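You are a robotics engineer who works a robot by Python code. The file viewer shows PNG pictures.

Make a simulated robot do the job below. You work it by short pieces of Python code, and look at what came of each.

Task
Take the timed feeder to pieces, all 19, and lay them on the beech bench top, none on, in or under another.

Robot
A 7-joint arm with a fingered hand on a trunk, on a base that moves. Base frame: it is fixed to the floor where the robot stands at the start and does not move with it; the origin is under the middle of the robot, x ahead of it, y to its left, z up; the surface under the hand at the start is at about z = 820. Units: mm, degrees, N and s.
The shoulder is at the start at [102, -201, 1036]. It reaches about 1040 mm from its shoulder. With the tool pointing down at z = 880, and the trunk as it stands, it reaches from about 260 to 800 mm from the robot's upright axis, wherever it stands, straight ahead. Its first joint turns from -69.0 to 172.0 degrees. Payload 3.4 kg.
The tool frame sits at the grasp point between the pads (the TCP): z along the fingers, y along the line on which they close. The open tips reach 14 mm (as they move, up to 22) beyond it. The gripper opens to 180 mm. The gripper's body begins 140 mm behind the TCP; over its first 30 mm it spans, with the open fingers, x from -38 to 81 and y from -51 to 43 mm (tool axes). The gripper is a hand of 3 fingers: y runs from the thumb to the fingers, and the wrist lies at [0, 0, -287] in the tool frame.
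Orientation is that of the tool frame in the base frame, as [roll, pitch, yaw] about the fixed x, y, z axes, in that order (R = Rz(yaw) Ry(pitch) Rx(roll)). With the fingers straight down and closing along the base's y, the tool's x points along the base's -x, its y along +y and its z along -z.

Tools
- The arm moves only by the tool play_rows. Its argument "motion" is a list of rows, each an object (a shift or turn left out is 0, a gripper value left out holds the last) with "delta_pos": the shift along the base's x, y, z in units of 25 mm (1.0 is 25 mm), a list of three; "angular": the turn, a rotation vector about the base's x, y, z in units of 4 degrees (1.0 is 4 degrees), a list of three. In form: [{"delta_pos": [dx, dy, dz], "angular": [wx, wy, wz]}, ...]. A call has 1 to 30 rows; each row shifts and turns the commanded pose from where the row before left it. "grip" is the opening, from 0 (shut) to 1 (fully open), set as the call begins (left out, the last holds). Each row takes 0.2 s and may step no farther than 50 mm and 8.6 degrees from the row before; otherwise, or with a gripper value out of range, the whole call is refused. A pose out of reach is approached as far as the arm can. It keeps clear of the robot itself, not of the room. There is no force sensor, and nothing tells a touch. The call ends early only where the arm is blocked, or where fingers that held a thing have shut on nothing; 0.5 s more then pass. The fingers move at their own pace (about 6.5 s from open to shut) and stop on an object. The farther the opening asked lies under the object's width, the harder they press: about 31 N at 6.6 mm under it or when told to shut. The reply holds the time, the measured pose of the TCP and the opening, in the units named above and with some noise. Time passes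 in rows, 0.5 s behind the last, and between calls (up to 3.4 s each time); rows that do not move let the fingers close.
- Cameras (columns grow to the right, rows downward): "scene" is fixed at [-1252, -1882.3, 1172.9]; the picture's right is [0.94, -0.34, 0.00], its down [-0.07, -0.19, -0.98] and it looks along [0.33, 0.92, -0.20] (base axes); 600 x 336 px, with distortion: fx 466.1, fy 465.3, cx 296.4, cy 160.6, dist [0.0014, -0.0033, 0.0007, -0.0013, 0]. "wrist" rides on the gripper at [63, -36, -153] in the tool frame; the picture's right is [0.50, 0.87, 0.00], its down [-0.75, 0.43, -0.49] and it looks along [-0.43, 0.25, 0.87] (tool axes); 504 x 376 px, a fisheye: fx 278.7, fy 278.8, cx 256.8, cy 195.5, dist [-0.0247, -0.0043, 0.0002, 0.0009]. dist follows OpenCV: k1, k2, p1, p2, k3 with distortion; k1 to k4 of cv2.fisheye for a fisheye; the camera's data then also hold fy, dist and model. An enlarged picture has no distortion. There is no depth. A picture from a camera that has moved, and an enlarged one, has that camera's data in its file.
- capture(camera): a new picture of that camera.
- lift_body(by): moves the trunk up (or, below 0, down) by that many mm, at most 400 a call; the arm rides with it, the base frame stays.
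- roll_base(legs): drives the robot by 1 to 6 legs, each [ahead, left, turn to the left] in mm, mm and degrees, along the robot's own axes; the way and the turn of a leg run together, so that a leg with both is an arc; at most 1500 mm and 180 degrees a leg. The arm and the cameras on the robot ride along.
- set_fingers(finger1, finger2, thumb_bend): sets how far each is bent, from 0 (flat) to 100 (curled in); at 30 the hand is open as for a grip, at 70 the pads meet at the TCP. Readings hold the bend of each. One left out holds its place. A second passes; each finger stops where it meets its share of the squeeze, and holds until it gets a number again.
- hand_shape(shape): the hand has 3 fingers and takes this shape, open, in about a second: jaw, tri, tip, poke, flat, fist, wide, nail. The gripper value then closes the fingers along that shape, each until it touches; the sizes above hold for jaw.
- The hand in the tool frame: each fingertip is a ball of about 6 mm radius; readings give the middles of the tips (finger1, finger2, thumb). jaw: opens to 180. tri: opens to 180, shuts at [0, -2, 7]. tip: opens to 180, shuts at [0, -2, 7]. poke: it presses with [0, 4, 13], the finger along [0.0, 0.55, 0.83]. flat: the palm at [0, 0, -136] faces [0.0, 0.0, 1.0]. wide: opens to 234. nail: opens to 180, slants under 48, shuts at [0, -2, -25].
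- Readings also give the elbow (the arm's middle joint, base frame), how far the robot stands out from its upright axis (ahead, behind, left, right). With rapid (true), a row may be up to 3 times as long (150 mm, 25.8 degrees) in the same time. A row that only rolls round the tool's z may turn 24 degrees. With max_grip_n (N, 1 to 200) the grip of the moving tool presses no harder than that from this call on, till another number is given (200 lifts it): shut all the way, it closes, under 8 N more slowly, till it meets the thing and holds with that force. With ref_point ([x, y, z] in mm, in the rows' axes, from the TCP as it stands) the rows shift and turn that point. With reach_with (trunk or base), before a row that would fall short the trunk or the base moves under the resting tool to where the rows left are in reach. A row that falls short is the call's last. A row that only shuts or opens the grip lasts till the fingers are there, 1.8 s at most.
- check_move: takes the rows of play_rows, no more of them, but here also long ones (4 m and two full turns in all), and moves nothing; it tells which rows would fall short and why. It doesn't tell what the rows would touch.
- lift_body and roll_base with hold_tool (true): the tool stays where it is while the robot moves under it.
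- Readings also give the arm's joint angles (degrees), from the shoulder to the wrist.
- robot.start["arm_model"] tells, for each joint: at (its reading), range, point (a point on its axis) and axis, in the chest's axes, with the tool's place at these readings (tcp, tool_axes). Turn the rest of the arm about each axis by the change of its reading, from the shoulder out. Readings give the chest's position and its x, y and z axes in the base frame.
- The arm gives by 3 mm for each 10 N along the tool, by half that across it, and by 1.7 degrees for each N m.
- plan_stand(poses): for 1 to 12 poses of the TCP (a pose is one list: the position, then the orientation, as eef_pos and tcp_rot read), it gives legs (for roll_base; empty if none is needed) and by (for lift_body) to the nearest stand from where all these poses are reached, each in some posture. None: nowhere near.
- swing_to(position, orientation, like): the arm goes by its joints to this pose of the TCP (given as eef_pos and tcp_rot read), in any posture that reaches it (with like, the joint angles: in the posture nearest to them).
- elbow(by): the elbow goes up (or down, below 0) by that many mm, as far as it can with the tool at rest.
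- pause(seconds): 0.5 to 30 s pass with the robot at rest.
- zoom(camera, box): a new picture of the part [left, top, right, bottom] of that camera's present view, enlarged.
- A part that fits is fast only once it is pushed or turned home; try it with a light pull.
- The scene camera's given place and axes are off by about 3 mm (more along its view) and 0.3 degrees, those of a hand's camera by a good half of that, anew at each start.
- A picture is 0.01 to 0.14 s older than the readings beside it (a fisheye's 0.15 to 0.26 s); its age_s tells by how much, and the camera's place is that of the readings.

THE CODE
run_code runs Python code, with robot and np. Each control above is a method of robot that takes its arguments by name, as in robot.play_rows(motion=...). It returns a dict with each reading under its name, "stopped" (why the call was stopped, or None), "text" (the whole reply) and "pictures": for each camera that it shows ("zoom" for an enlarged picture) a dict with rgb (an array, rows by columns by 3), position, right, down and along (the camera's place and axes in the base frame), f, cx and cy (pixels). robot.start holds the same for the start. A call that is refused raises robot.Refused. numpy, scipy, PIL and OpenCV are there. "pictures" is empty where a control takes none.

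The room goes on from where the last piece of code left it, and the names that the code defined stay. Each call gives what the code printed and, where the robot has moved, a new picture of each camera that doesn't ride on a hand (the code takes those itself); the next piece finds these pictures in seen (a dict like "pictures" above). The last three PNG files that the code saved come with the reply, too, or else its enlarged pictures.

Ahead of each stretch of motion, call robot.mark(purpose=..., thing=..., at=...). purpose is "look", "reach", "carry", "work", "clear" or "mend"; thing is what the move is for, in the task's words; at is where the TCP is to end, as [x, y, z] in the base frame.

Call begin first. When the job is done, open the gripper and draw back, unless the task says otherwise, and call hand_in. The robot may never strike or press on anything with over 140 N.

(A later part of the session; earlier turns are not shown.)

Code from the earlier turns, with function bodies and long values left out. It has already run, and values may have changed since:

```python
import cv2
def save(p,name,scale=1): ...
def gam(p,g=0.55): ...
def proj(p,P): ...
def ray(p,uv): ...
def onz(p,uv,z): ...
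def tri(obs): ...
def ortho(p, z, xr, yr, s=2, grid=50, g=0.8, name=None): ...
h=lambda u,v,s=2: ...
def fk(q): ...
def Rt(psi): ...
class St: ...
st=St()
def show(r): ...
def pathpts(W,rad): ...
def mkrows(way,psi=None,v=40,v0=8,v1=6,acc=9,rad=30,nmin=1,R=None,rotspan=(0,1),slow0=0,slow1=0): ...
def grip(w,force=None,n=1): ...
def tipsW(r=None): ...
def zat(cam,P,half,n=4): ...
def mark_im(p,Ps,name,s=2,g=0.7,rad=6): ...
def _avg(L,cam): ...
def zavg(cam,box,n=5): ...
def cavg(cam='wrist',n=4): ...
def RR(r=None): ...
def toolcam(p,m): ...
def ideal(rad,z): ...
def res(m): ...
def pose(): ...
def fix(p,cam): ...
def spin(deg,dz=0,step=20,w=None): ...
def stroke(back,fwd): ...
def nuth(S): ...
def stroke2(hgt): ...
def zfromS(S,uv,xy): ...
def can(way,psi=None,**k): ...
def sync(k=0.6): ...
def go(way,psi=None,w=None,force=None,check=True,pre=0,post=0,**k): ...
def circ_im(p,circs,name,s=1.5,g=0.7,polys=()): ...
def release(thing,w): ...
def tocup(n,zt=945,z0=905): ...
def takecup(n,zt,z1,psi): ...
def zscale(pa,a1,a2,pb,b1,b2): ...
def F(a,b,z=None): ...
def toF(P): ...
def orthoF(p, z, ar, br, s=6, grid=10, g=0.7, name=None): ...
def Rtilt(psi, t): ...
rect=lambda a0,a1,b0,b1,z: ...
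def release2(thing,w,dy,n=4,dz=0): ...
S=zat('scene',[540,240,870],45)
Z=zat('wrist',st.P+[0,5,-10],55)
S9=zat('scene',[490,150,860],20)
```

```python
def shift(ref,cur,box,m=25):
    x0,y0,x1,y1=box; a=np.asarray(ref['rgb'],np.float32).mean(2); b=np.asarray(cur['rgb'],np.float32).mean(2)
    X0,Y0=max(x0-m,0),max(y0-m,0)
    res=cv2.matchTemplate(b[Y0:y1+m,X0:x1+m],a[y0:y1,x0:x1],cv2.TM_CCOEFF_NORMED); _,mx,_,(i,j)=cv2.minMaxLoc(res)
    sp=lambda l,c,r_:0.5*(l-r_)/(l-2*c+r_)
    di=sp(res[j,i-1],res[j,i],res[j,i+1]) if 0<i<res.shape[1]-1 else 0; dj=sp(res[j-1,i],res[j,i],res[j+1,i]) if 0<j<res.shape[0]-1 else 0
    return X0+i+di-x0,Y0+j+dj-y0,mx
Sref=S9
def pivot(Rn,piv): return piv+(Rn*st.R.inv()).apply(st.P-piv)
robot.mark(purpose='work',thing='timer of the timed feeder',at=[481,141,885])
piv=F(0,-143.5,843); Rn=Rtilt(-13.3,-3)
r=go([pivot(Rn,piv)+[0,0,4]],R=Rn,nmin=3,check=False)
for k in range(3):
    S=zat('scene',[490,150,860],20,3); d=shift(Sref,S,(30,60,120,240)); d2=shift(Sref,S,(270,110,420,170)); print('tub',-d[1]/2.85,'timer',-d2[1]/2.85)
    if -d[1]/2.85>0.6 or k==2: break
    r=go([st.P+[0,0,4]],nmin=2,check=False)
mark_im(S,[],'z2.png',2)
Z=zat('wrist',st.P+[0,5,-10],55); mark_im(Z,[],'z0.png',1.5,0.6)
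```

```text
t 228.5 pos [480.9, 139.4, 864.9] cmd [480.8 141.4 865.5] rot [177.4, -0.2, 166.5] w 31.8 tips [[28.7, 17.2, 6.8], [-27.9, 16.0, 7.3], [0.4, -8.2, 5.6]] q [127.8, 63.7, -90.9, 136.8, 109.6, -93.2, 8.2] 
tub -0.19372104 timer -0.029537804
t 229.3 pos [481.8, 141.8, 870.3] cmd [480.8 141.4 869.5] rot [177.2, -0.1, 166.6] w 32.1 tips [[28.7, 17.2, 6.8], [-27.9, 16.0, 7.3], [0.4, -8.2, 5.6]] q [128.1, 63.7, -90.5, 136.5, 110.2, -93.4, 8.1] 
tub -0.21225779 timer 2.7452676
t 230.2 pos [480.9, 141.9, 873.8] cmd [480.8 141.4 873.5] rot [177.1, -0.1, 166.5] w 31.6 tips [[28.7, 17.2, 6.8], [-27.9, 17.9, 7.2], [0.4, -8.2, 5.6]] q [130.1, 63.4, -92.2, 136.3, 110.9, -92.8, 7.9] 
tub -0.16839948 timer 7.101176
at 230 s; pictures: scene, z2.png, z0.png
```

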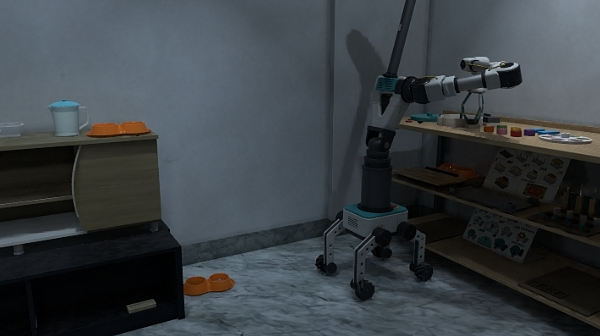

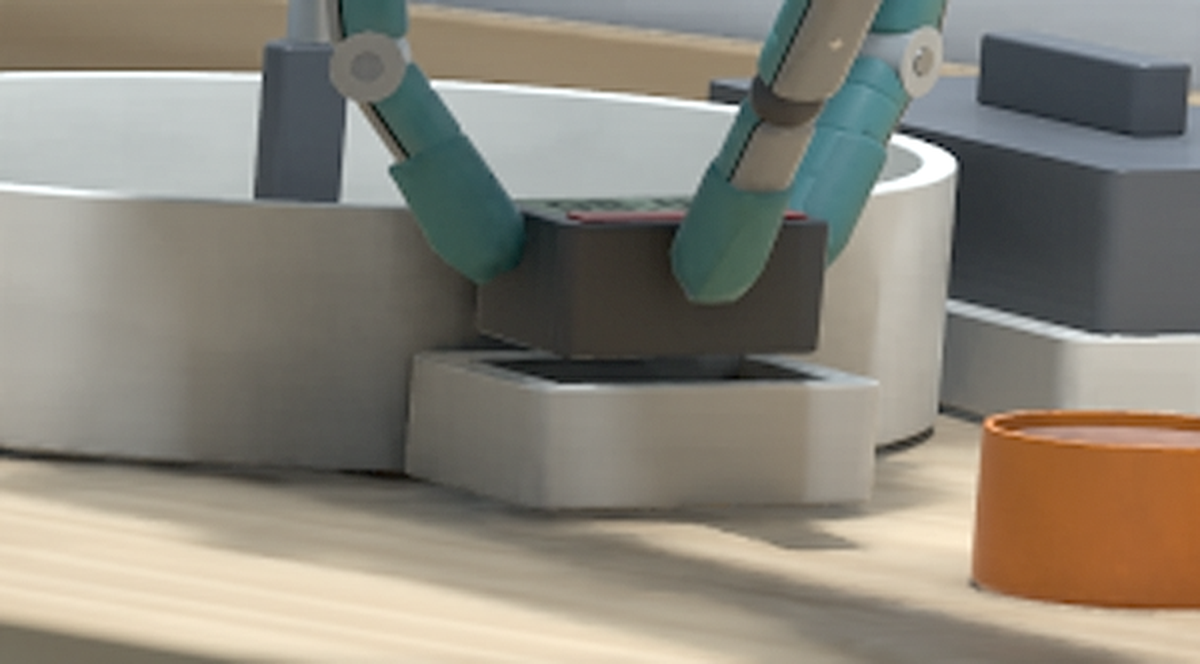

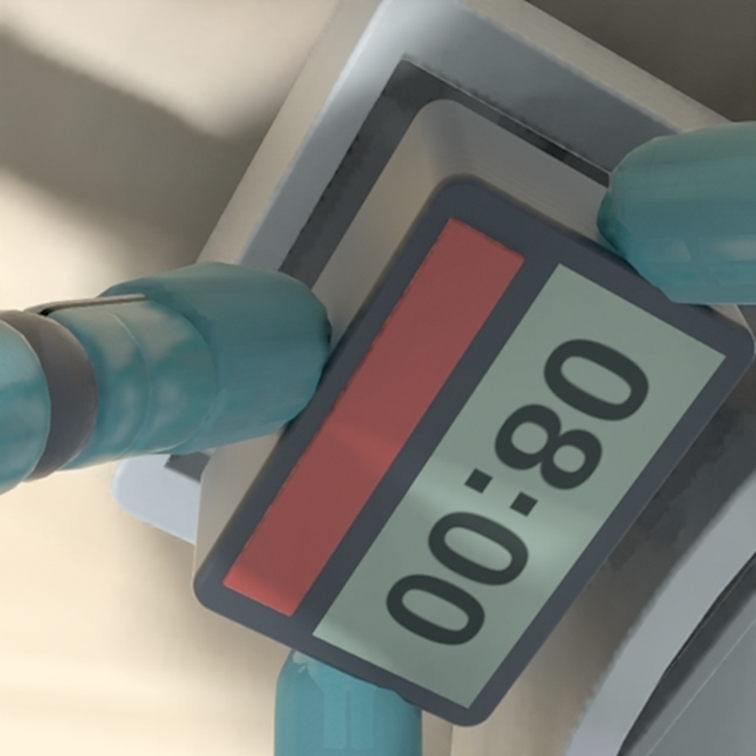

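```python
robot.mark(purpose='carry',thing='timer of the timed feeder',at=[800,-105,843])
r=go([[*st.P[:2],925],[800,-105,900],[800,-105,843]],R=Rtilt(30,-3),rad=25,v0=8,slow0=10,slow1=6,v1=4,rotspan=(0.15,0.85))
S=zat('scene',st.P,25); mark_im(S,[],'z1.png',1.5)
Z=cavg(); mark_im(Z,[],'z0.png',1.5)
```

```text
t 234.4 pos [800.2, -106.0, 845.7] cmd [ 800. -105.  843.] rot [177.1, 0.2, -150.0] w 32.3 tips [[28.7, 17.2, 6.8], [-27.9, 17.9, 7.2], [0.4, -8.2, 5.6]] q [116.9, 44.8, -93.5, 48.9, 95.5, -98.4, -104.8]
at 234 s; pictures: scene, z1.png, z0.png
```

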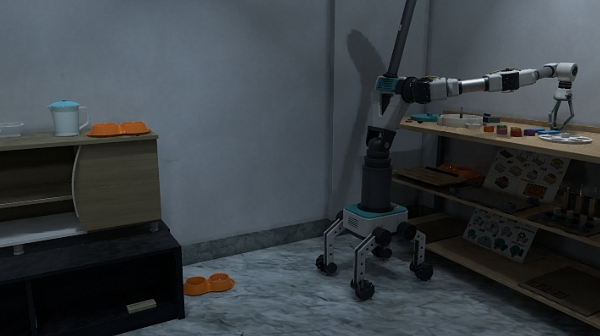

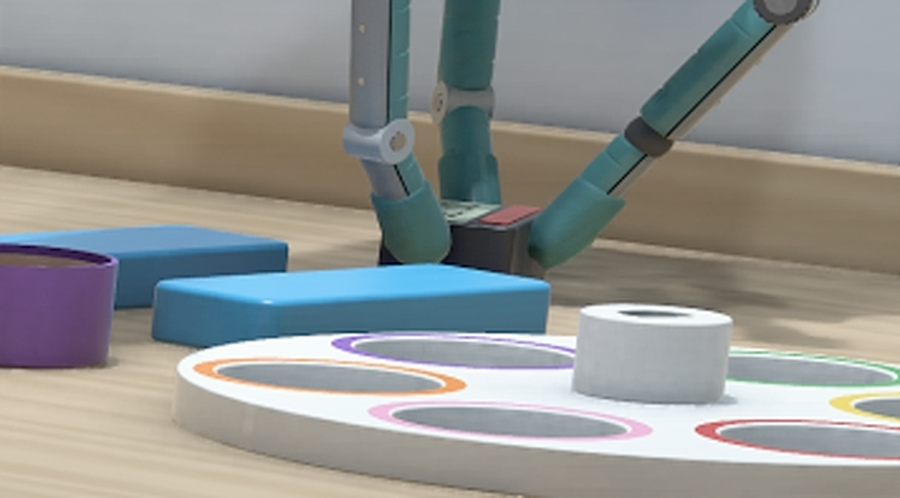

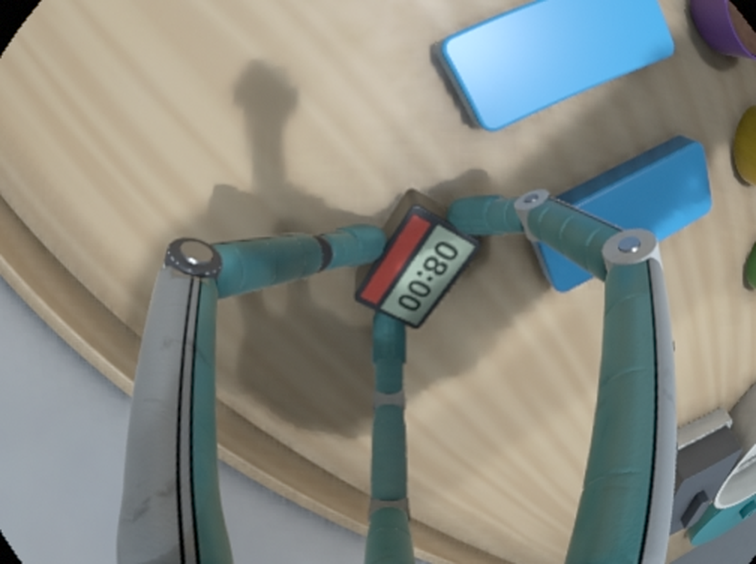

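```python
release('timer',70)
r=go([st.P+[0,0,30]],v0=8,v1=18,check=False)
robot.mark(purpose='reach',thing='battery cover of the timed feeder',at=list(F(148,-3,888)))
r=go([[*st.P[:2],920],F(148,-3,945),F(148,-3,915)],psi=76.7,w=34,rad=25,v0=18,v1=6,rotspan=(0.05,0.85),post=2)
Z16=zat('wrist',F(150,0,880),125); mark_im(Z16,[],'z0.png',1.5)
orthoF(Z16,887,(100,200),(-90,90),6,10,name='o0.png'); print([toF(t) for t in tipsW()])
Sref=zat('scene',F(150,-30,870),20); mark_im(Sref,list(tipsW()),'z2.png',2)
```

```text
t 237.2 pos [797.9, -105.4, 844.7] cmd [ 800. -105.  843.] rot [177.1, 0.2, -150.0] w 69.7 tips [[36.0, 21.4, 6.8], [-35.9, 20.6, 7.2], [0.5, -40.6, 6.9]] q [116.9, 45.2, -93.4, 49.7, 95.5, -98.4, -104.3] 
t 238.2 pos [799.0, -104.9, 875.0] cmd [ 799.4 -105.1  873.5] rot [177.1, 0.2, -150.0] w 69.7 tips [[36.0, 21.4, 6.8], [-36.3, 20.1, 6.5], [0.5, -40.6, 6.9]] q [119.0, 43.4, -92.4, 46.5, 94.9, -101.4, -105.6] 
t 242.2 pos [660.5, 256.1, 914.7] cmd [658.7 255.  915. ] rot [-179.9, 0.0, -103.3] w 34.7 tips [[20.0, 10.8, 7.4], [-19.5, 11.3, 6.8], [0.8, -22.9, 6.6]] q [122.8, 33.7, -87.8, 93.6, 104.3, -100.3, -94.6] 
cam in F [ 185.7  -62.9 1067.2]
[array([138.7, -21.6, 907.3]), array([138.2,  17.9, 907.9]), array([172.4,  -2.4, 908.1])]
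at 242 s; pictures: scene, z0.png, o0.png, z2.png
```

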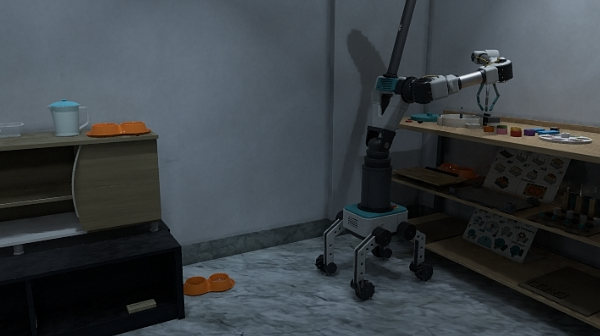

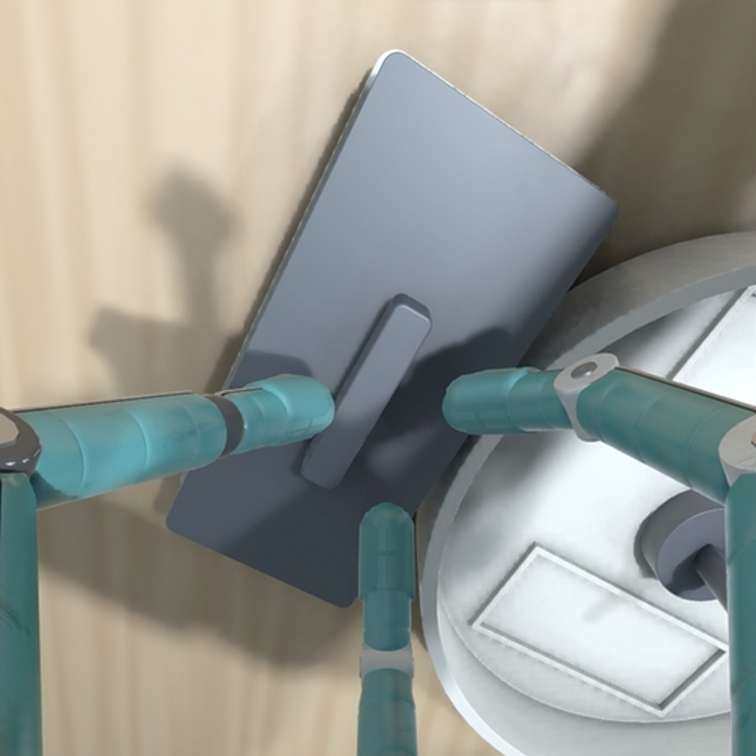

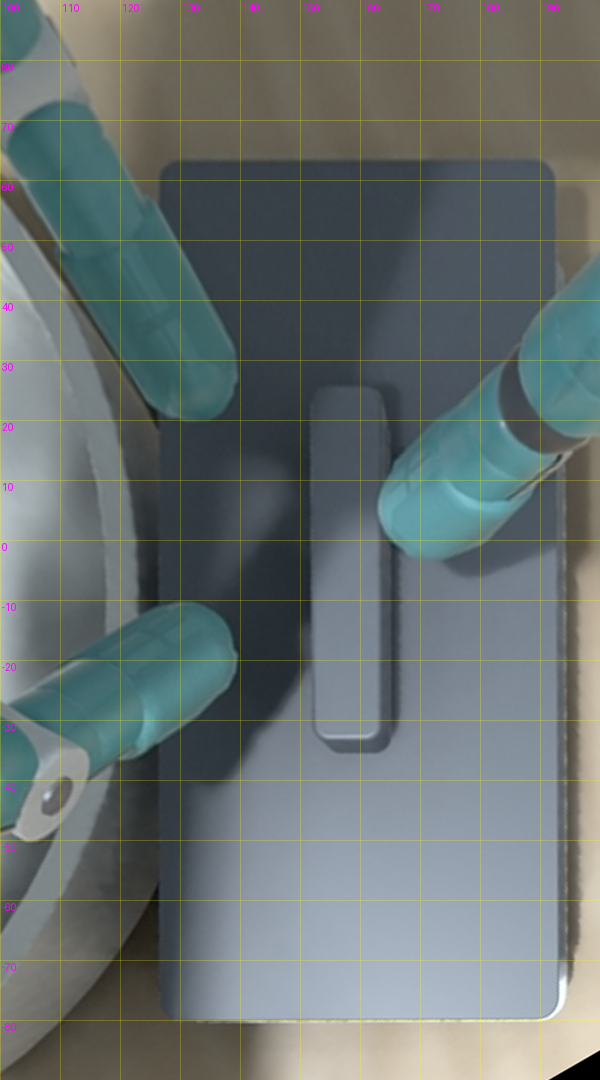

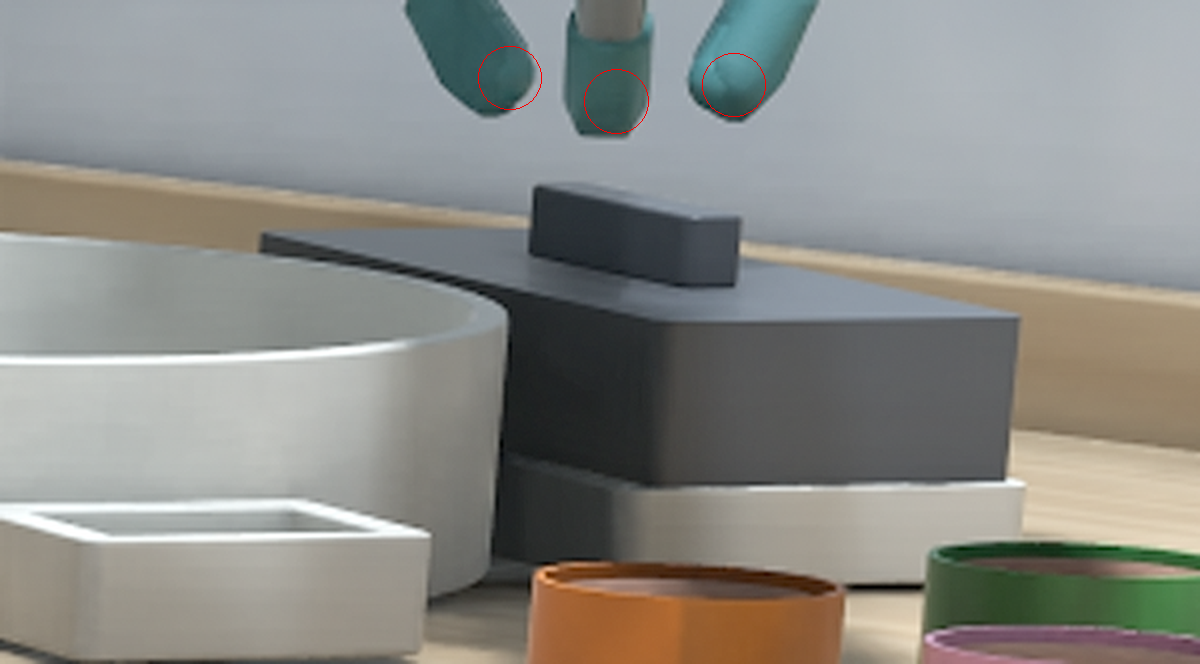

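```python
print(zfromS(Sref,h(692,220),F(151.5,-33)),zfromS(Sref,h(688,286),F(151.5,-33)),zfromS(Sref,h(668,324),F(122.5,-81)),zfromS(Sref,h(658,486),F(122.5,-81)))
r=go([F(153.5,-4.4,900),F(153.5,-4.4,887.3)],v=8,v0=6,v1=3,rad=6)
r=go([F(154.5,-4.4,887)],w=0,force=12,nmin=5,check=False)
Z=zat('wrist',st.P,70); mark_im(Z,[],'z0.png',1.5)
Sref=zat('scene',F(150,-30,870),20); mark_im(Sref,list(tipsW()),'z1.png',2)
robot.mark(purpose='carry',thing='battery cover of the timed feeder',at=[795,215,865])
r=go([st.P+[0,0,6]],nmin=3,check=False)
S=zat('scene',F(150,-30,870),20); mark_im(S,[],'z2.png',2)
print('tub',-shift(Sref,S,(150,140,250,200))[1]/2.8,'cover',-shift(Sref,S,(420,140,530,190))[1]/2.8)
```

```text
[653.9 226.2 885.6] [654.1 226.  873.2] [614.4 186.4 871.9] [614.9 186.  841.7]
t 243.4 pos [665.4, 253.4, 885.8] cmd [663.8 252.4 887.3] rot [-179.9, 0.0, -103.1] w 34.7 tips [[20.0, 10.8, 7.4], [-19.5, 11.3, 6.8], [0.8, -22.9, 6.6]] q [120.3, 34.6, -88.5, 94.7, 102.0, -98.4, -95.1] 
t 247.6 pos [666.1, 253.8, 887.0] cmd [664.7 252.2 887. ] rot [-179.9, 0.0, -103.1] w 13.9 tips [[9.0, 7.2, 5.3], [-3.6, 7.6, 6.7], [-0.2, -12.2, 6.1]] q [120.9, 34.6, -89.6, 94.4, 102.5, -97.6, -95.3] 
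t 248.8 pos [665.8, 253.6, 891.8] cmd [664.7 252.2 893. ] rot [179.9, 0.1, -103.2] w 14.9 tips [[10.3, 5.2, 5.0], [-3.7, 4.8, 6.3], [0.0, -14.2, 6.3]] q [121.3, 34.4, -89.3, 94.1, 103.0, -98.2, -95.2] 
tub -0.010272435 cover 3.4868405
at 249 s; pictures: scene, z0.png, z1.png, z2.png
```

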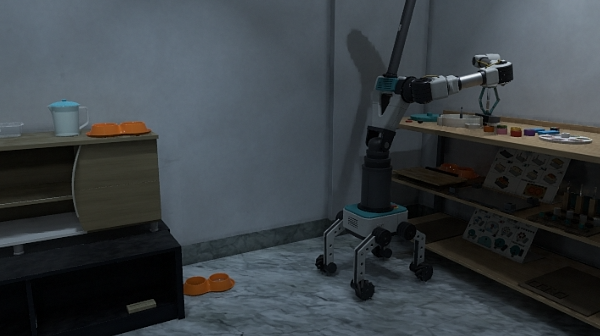

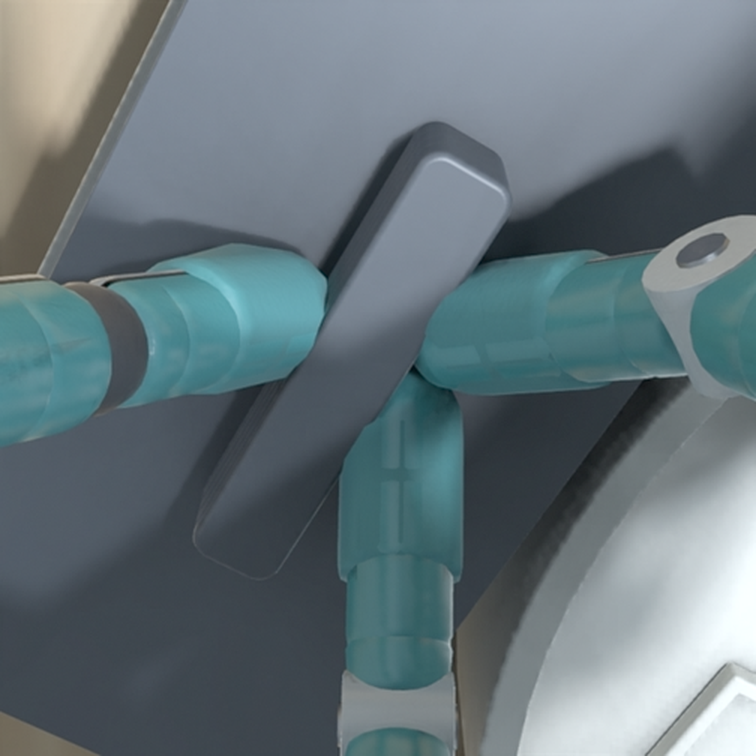

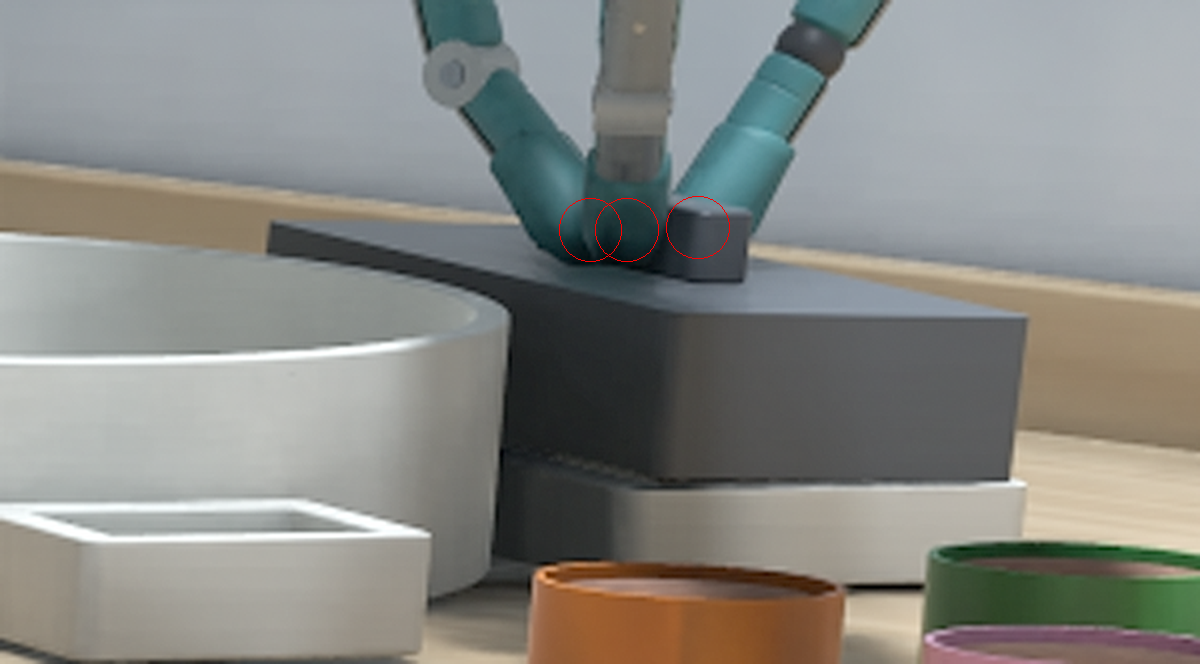

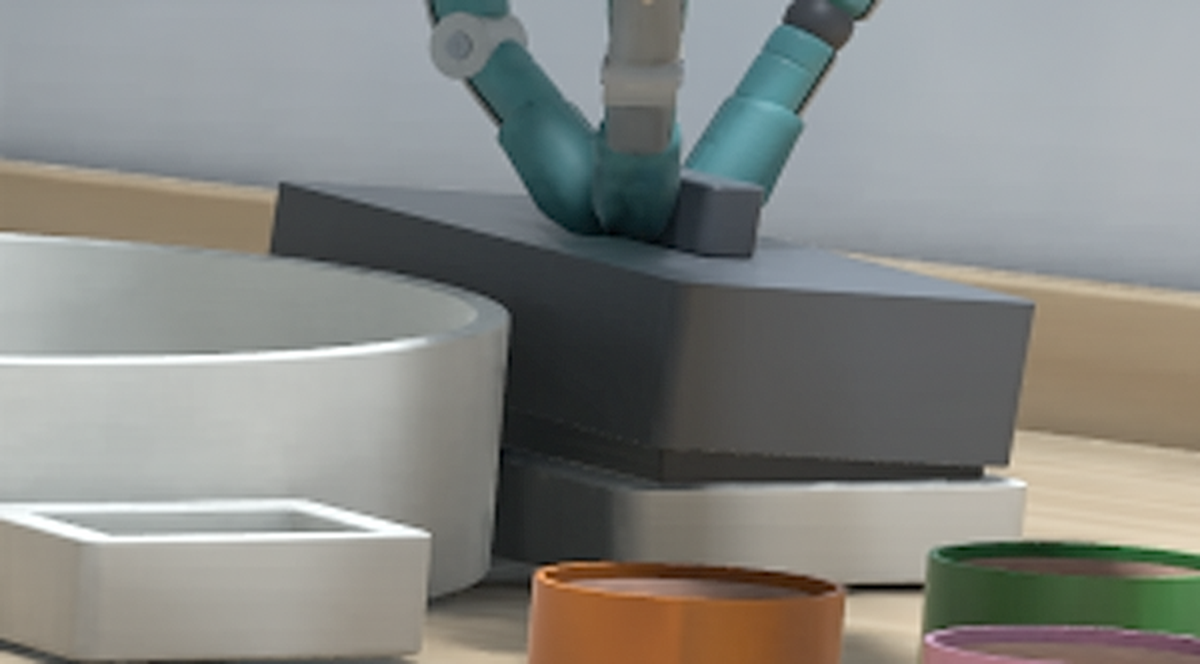

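```python
r=go([F(152.3,-4.4,897),F(152.3,-4.4,925)],R=Rtilt(76.7,3),v=6,v0=2.5,acc=1,v1=6,rad=2,rotspan=(0,0.15))
S=zat('scene',F(150,-30,870),20); print('tub',-shift(Sref,S,(150,170,250,240))[1]/2.8)
S=zat('scene',F(150,-30,880),22); mark_im(S,[],'z2.png',2)
Z=zat('wrist',st.P,125); mark_im(Z,[],'z0.png',1.5)
```

```text
t 250.6 pos [662.0, 252.8, 923.5] cmd [662.6 252.7 925. ] rot [-176.8, 0.1, -103.2] w 14.8 tips [[10.0, 3.9, 5.5], [-4.2, 5.1, 6.5], [0.0, -14.2, 6.3]] q [123.8, 34.5, -87.9, 96.0, 102.4, -100.1, -93.4] 
tub -0.7475608
at 251 s; pictures: scene, z2.png, z0.png
```

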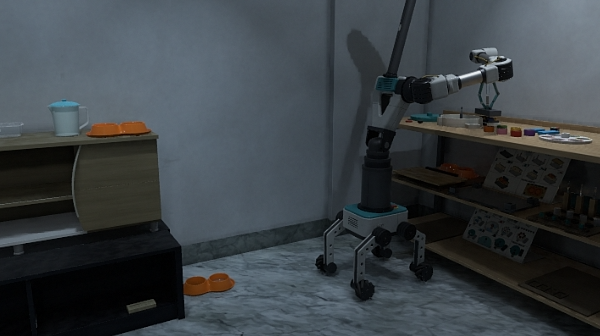

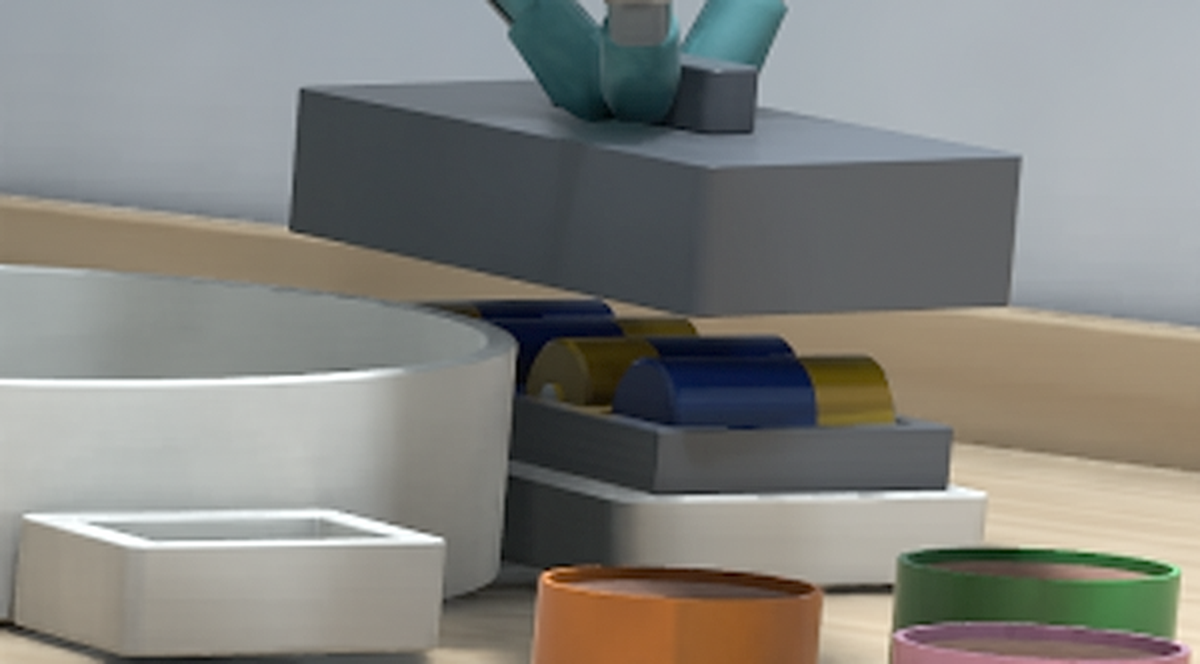

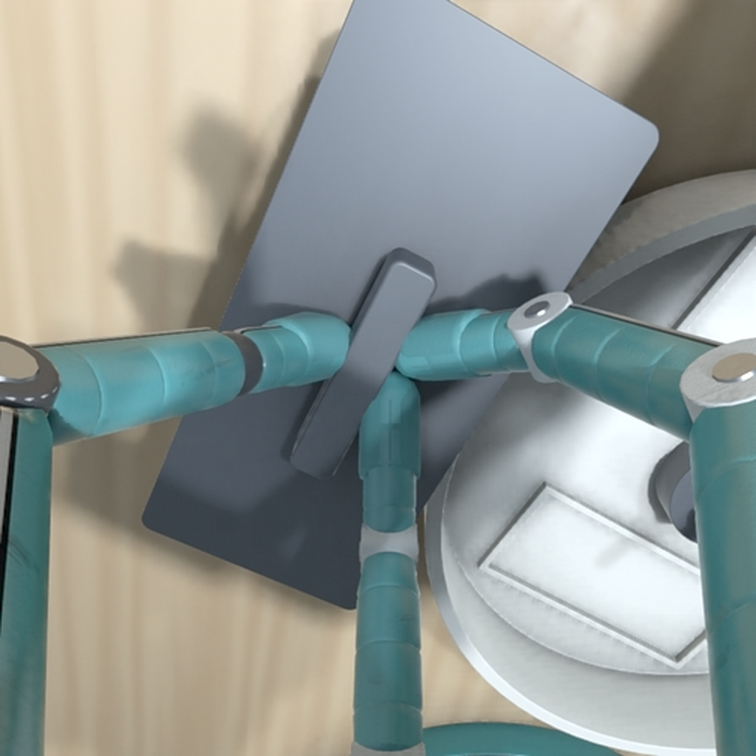

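```python
S10=S
r=go([[*st.P[:2],935],[797,220,930],[797,220,863.5]],R=Rtilt(80,3),rad=20,v=25,acc=6,v0=6,slow1=6,v1=4,rotspan=(0.15,0.85))
S=zat('scene',st.P+[-50,0,0],30); mark_im(S,[],'z1.png',2)
Z=cavg(); mark_im(Z,[],'z0.png',2); W6=Z
```

```text
t 253.5 pos [797.8, 220.6, 865.3] cmd [797.  220.  863.5] rot [-176.8, 0.0, -100.0] w 14.7 tips [[10.0, 3.9, 5.5], [-4.1, 5.2, 6.3], [0.0, -14.2, 6.3]] q [117.3, 25.0, -91.4, 64.6, 94.5, -95.6, -119.5]
at 253 s; pictures: scene, z1.png, z0.png
```

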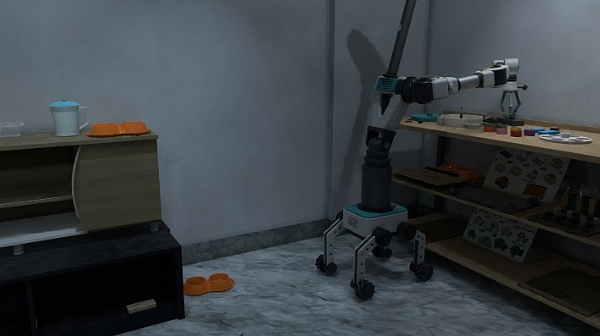

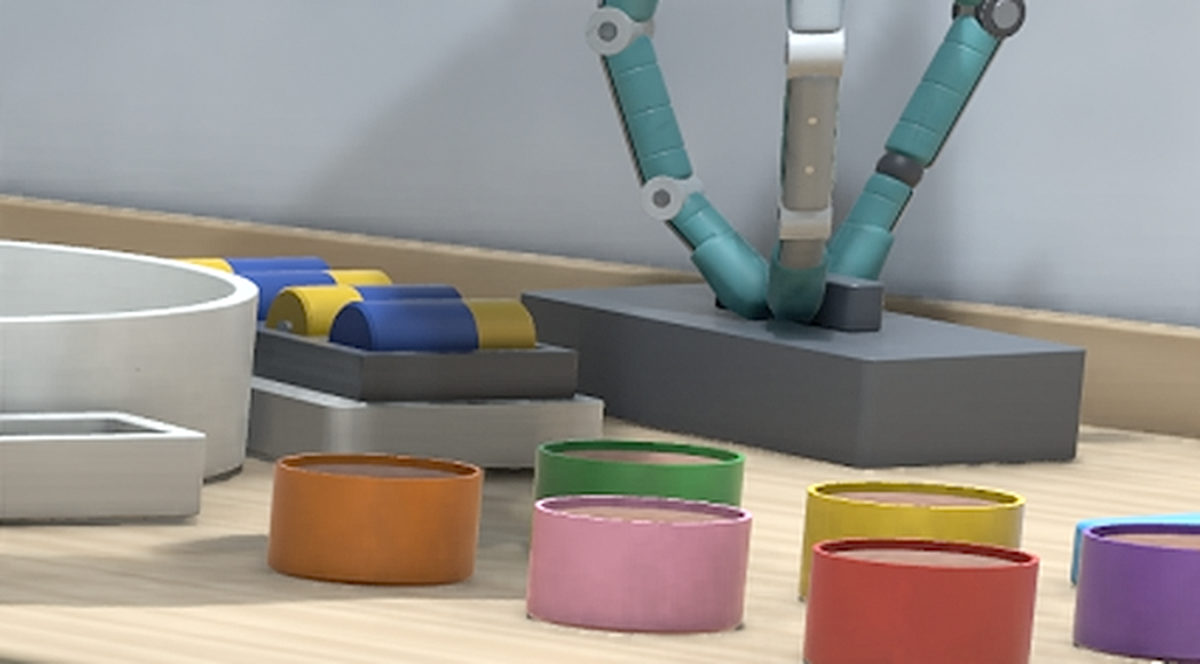

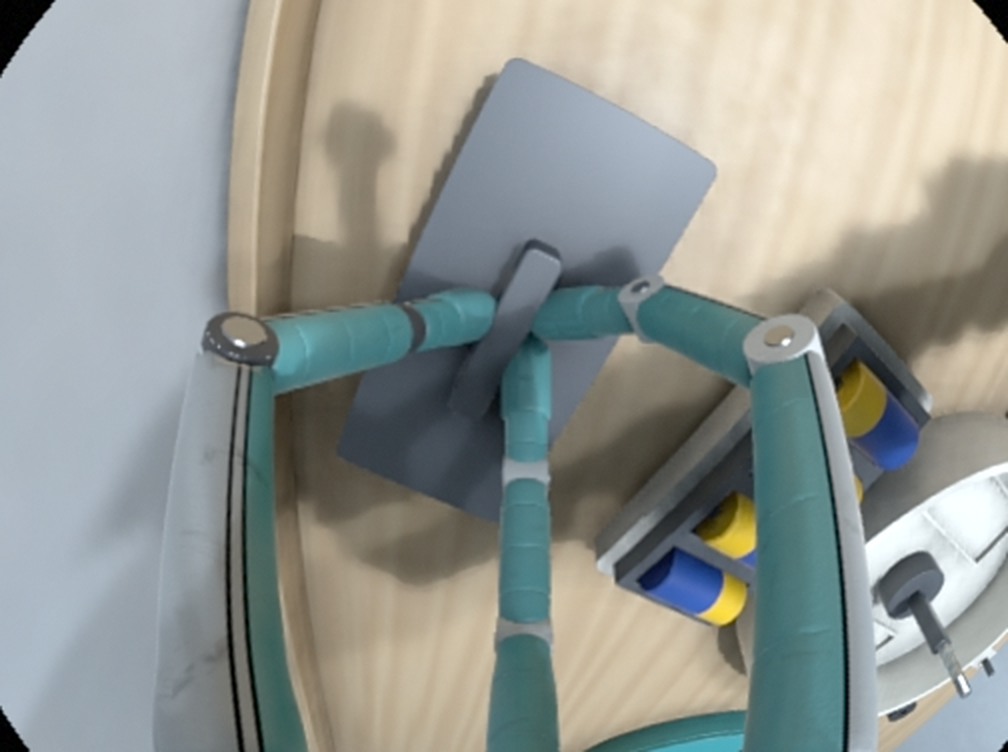

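```python
release('battery cover',32)
robot.mark(purpose='reach',thing='cell of the timed feeder',at=list(F(157,-73,869)))
r=go([[*st.P[:2],925],F(157,-73,925),F(157,-73,900)],psi=-13.3,w=70,rad=25,v0=8,slow0=8,v1=6,rotspan=(0.1,0.9),post=2)
Z17=zat('wrist',F(157,-15,860),110); mark_im(Z17,[],'z0.png',2,0.55)
orthoF(Z17,854,(100,210),(-95,85),7,10,g=0.55,name='o0.png'); print([toF(t) for t in tipsW()])
Sref=zat('scene',F(150,-30,870),20); mark_im(Sref,list(tipsW()),'z2.png',2)
```

```text
t 255.2 pos [797.1, 221.0, 864.9] cmd [797.  220.  863.5] rot [-176.7, 0.2, -100.0] w 36.9 tips [[21.3, 13.0, 7.0], [-24.9, 12.5, 7.2], [-0.1, -21.9, 7.0]] q [117.2, 25.0, -91.3, 64.4, 94.5, -95.6, -119.7] 
t 260.5 pos [652.0, 185.3, 898.6] cmd [651.4 184.8 900. ] rot [179.8, 0.2, 166.5] w 71.2 tips [[36.3, 21.5, 7.3], [-36.1, 21.5, 6.3], [-0.4, -41.2, 7.6]] q [125.5, 43.4, -93.0, 100.6, 105.3, -97.5, -7.9] 
cam in F [  96.3 -110.  1051.4]
[array([121.3, -50.8, 891.2]), array([193.7, -51. , 892.5]), array([ 157.8, -113.6,  890.9])]
at 261 s; pictures: scene, z0.png, o0.png, z2.png
```

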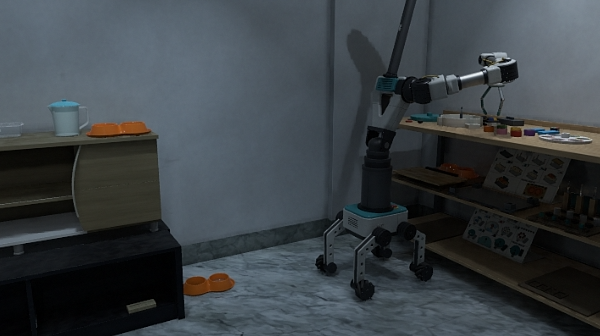

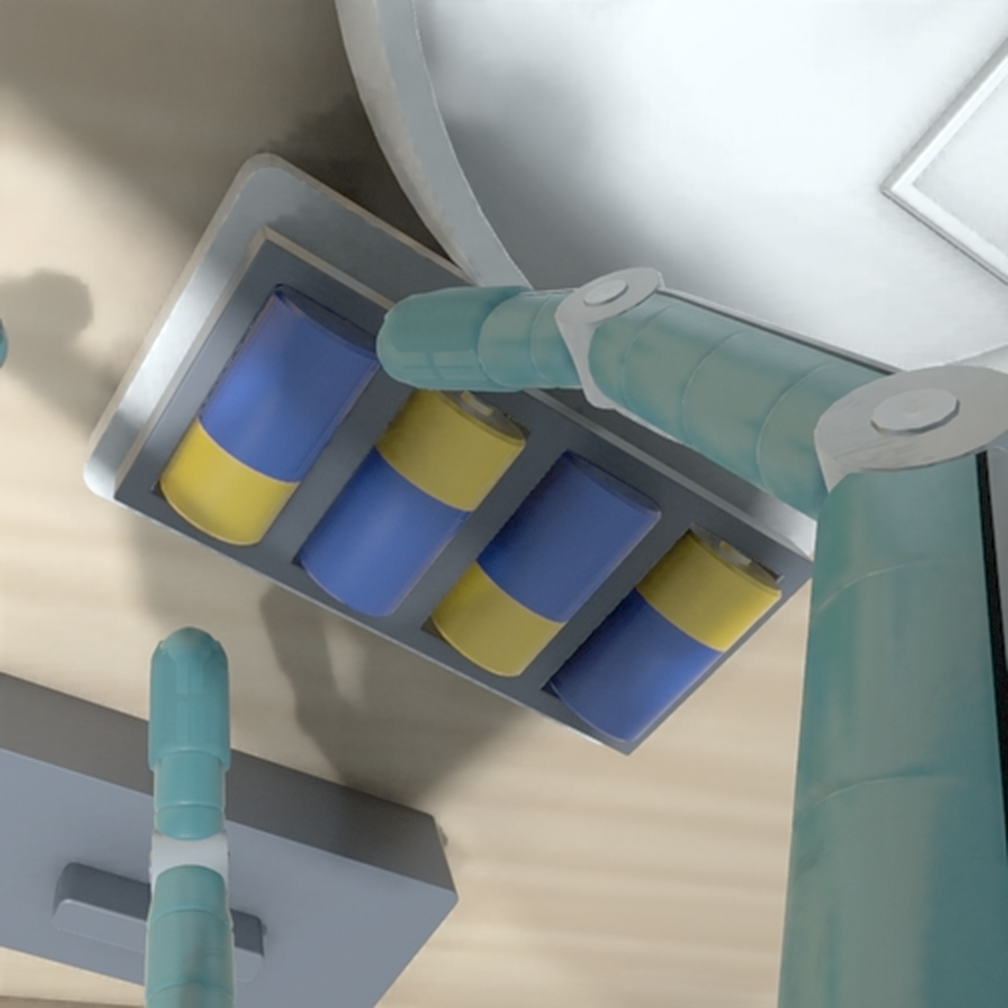

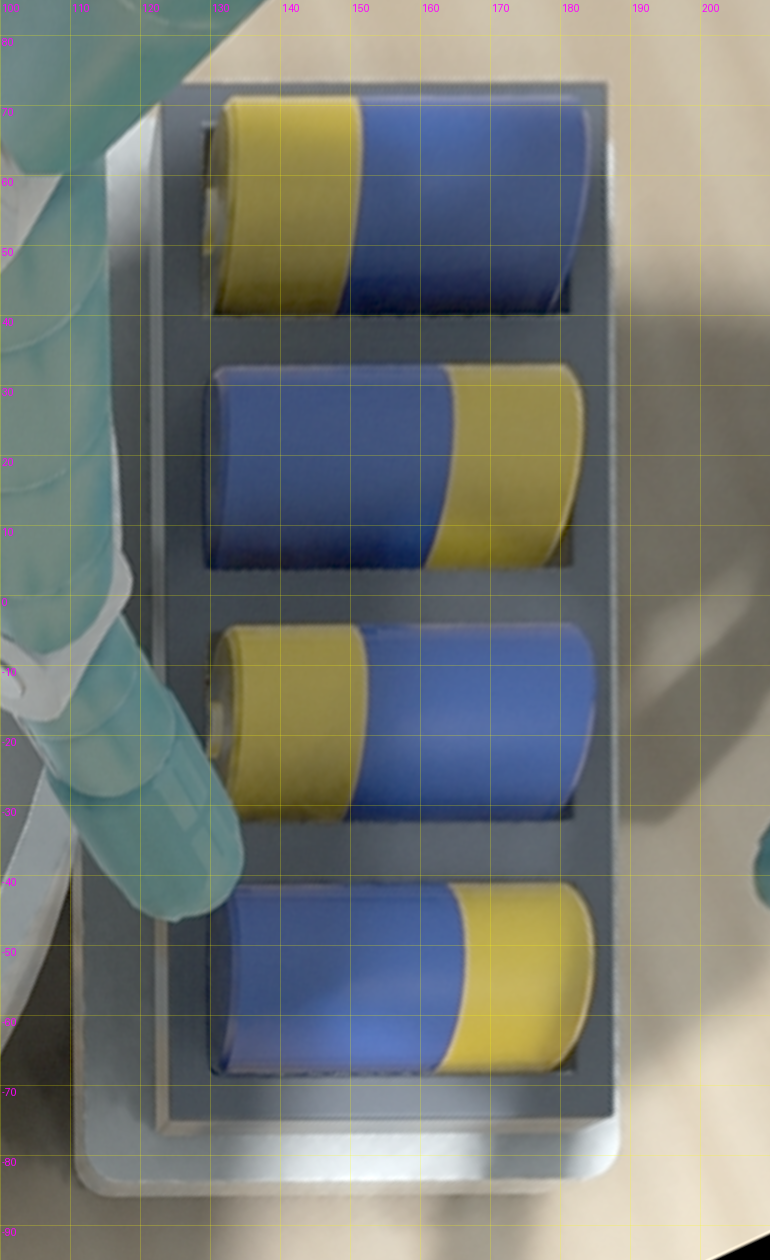

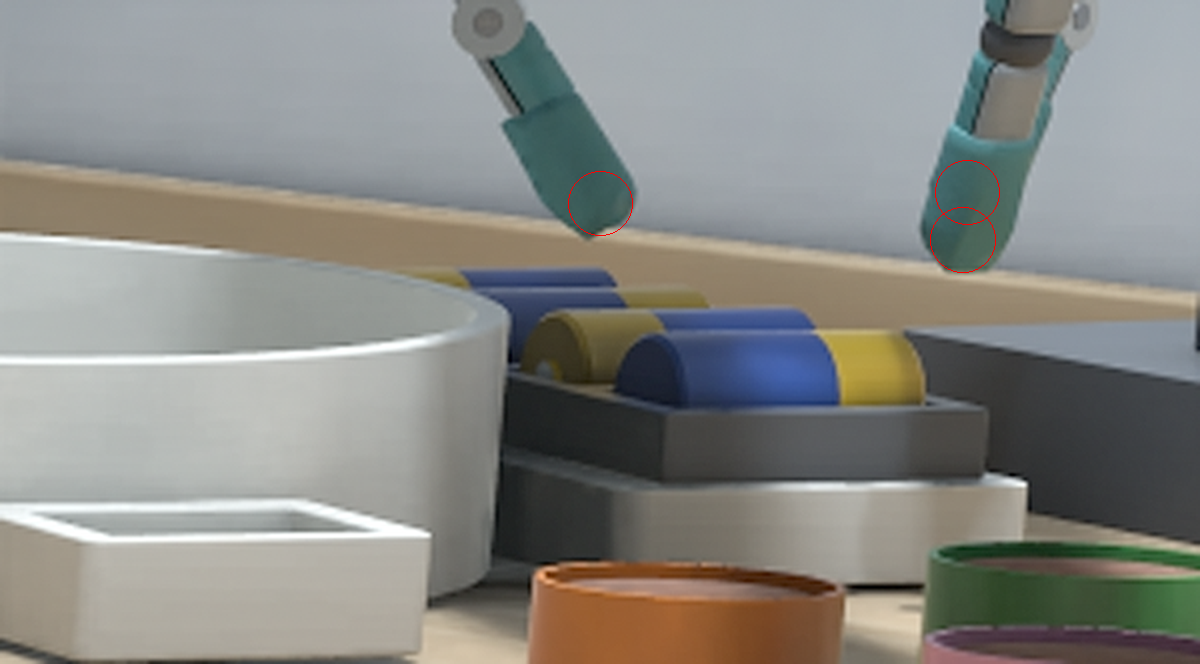

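```python
print('holder top',zfromS(Sref,h(665,412),F(124,-74.5)),'base top',zfromS(Sref,h(662,481),F(124,-74.5)),'cell top',zfromS(Sref,h(665,333),F(131,-55)),'rim',zfromS(Sref,h(508,314),F(105,-52)))
def fingers(**k):
    r=robot.set_fingers(**k); st.r=r; show(r); print(r['bend']); return r
r=fingers(finger1=69,finger2=69,thumb_bend=44)
robot.mark(purpose='reach',thing='cell of the timed feeder',at=list(F(184,-55,869)))
r=go([F(185,-55.5,888)],R=Rtilt(-103.3,3),force=7,post=2)
Z18=zat('wrist',F(157,-35,860),110); mark_im(Z18,[],'z0.png',2,0.55)
orthoF(Z18,855,(100,210),(-95,85),7,10,g=0.55,name='o0.png'); print([toF(t) for t in tipsW()])
Sref=zat('scene',F(150,-30,870),20); mark_im(Sref,list(tipsW()),'z2.png',2)
```

```text
holder top [619.3 190.7 854.8] base top [619.6 190.3 841.9] cell top [632.1 206.6 867.3] rim [605.1 217.7 870.7]
t 262.0 pos [652.0, 185.5, 898.7] cmd [651.4 184.8 900. ] rot [179.8, 0.2, 166.5] w 58.5 tips [[12.7, 7.3, 7.8], [-12.1, 6.2, 8.1], [0.4, -65.2, 8.3]] q [125.5, 43.4, -93.0, 100.6, 105.3, -97.5, -7.9] 
[66.0, 67.0, 44.0]
t 265.7 pos [684.0, 195.6, 886.8] cmd [682.7 195.4 888. ] rot [-176.6, 0.0, 77.0] w 54.7 tips [[7.6, 3.6, 6.3], [-8.4, 3.7, 8.1], [0.4, -65.2, 8.3]] q [128.7, 37.6, -101.0, 89.3, 110.3, -94.2, 74.6] 
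cam in F [ 156.9    5.3 1041.5]
[array([189.4, -47.4, 880.3]), array([189.5, -63.4, 878.5]), array([120.7, -55. , 882.4])]
at 266 s; pictures: scene, z0.png, o0.png, z2.png
```

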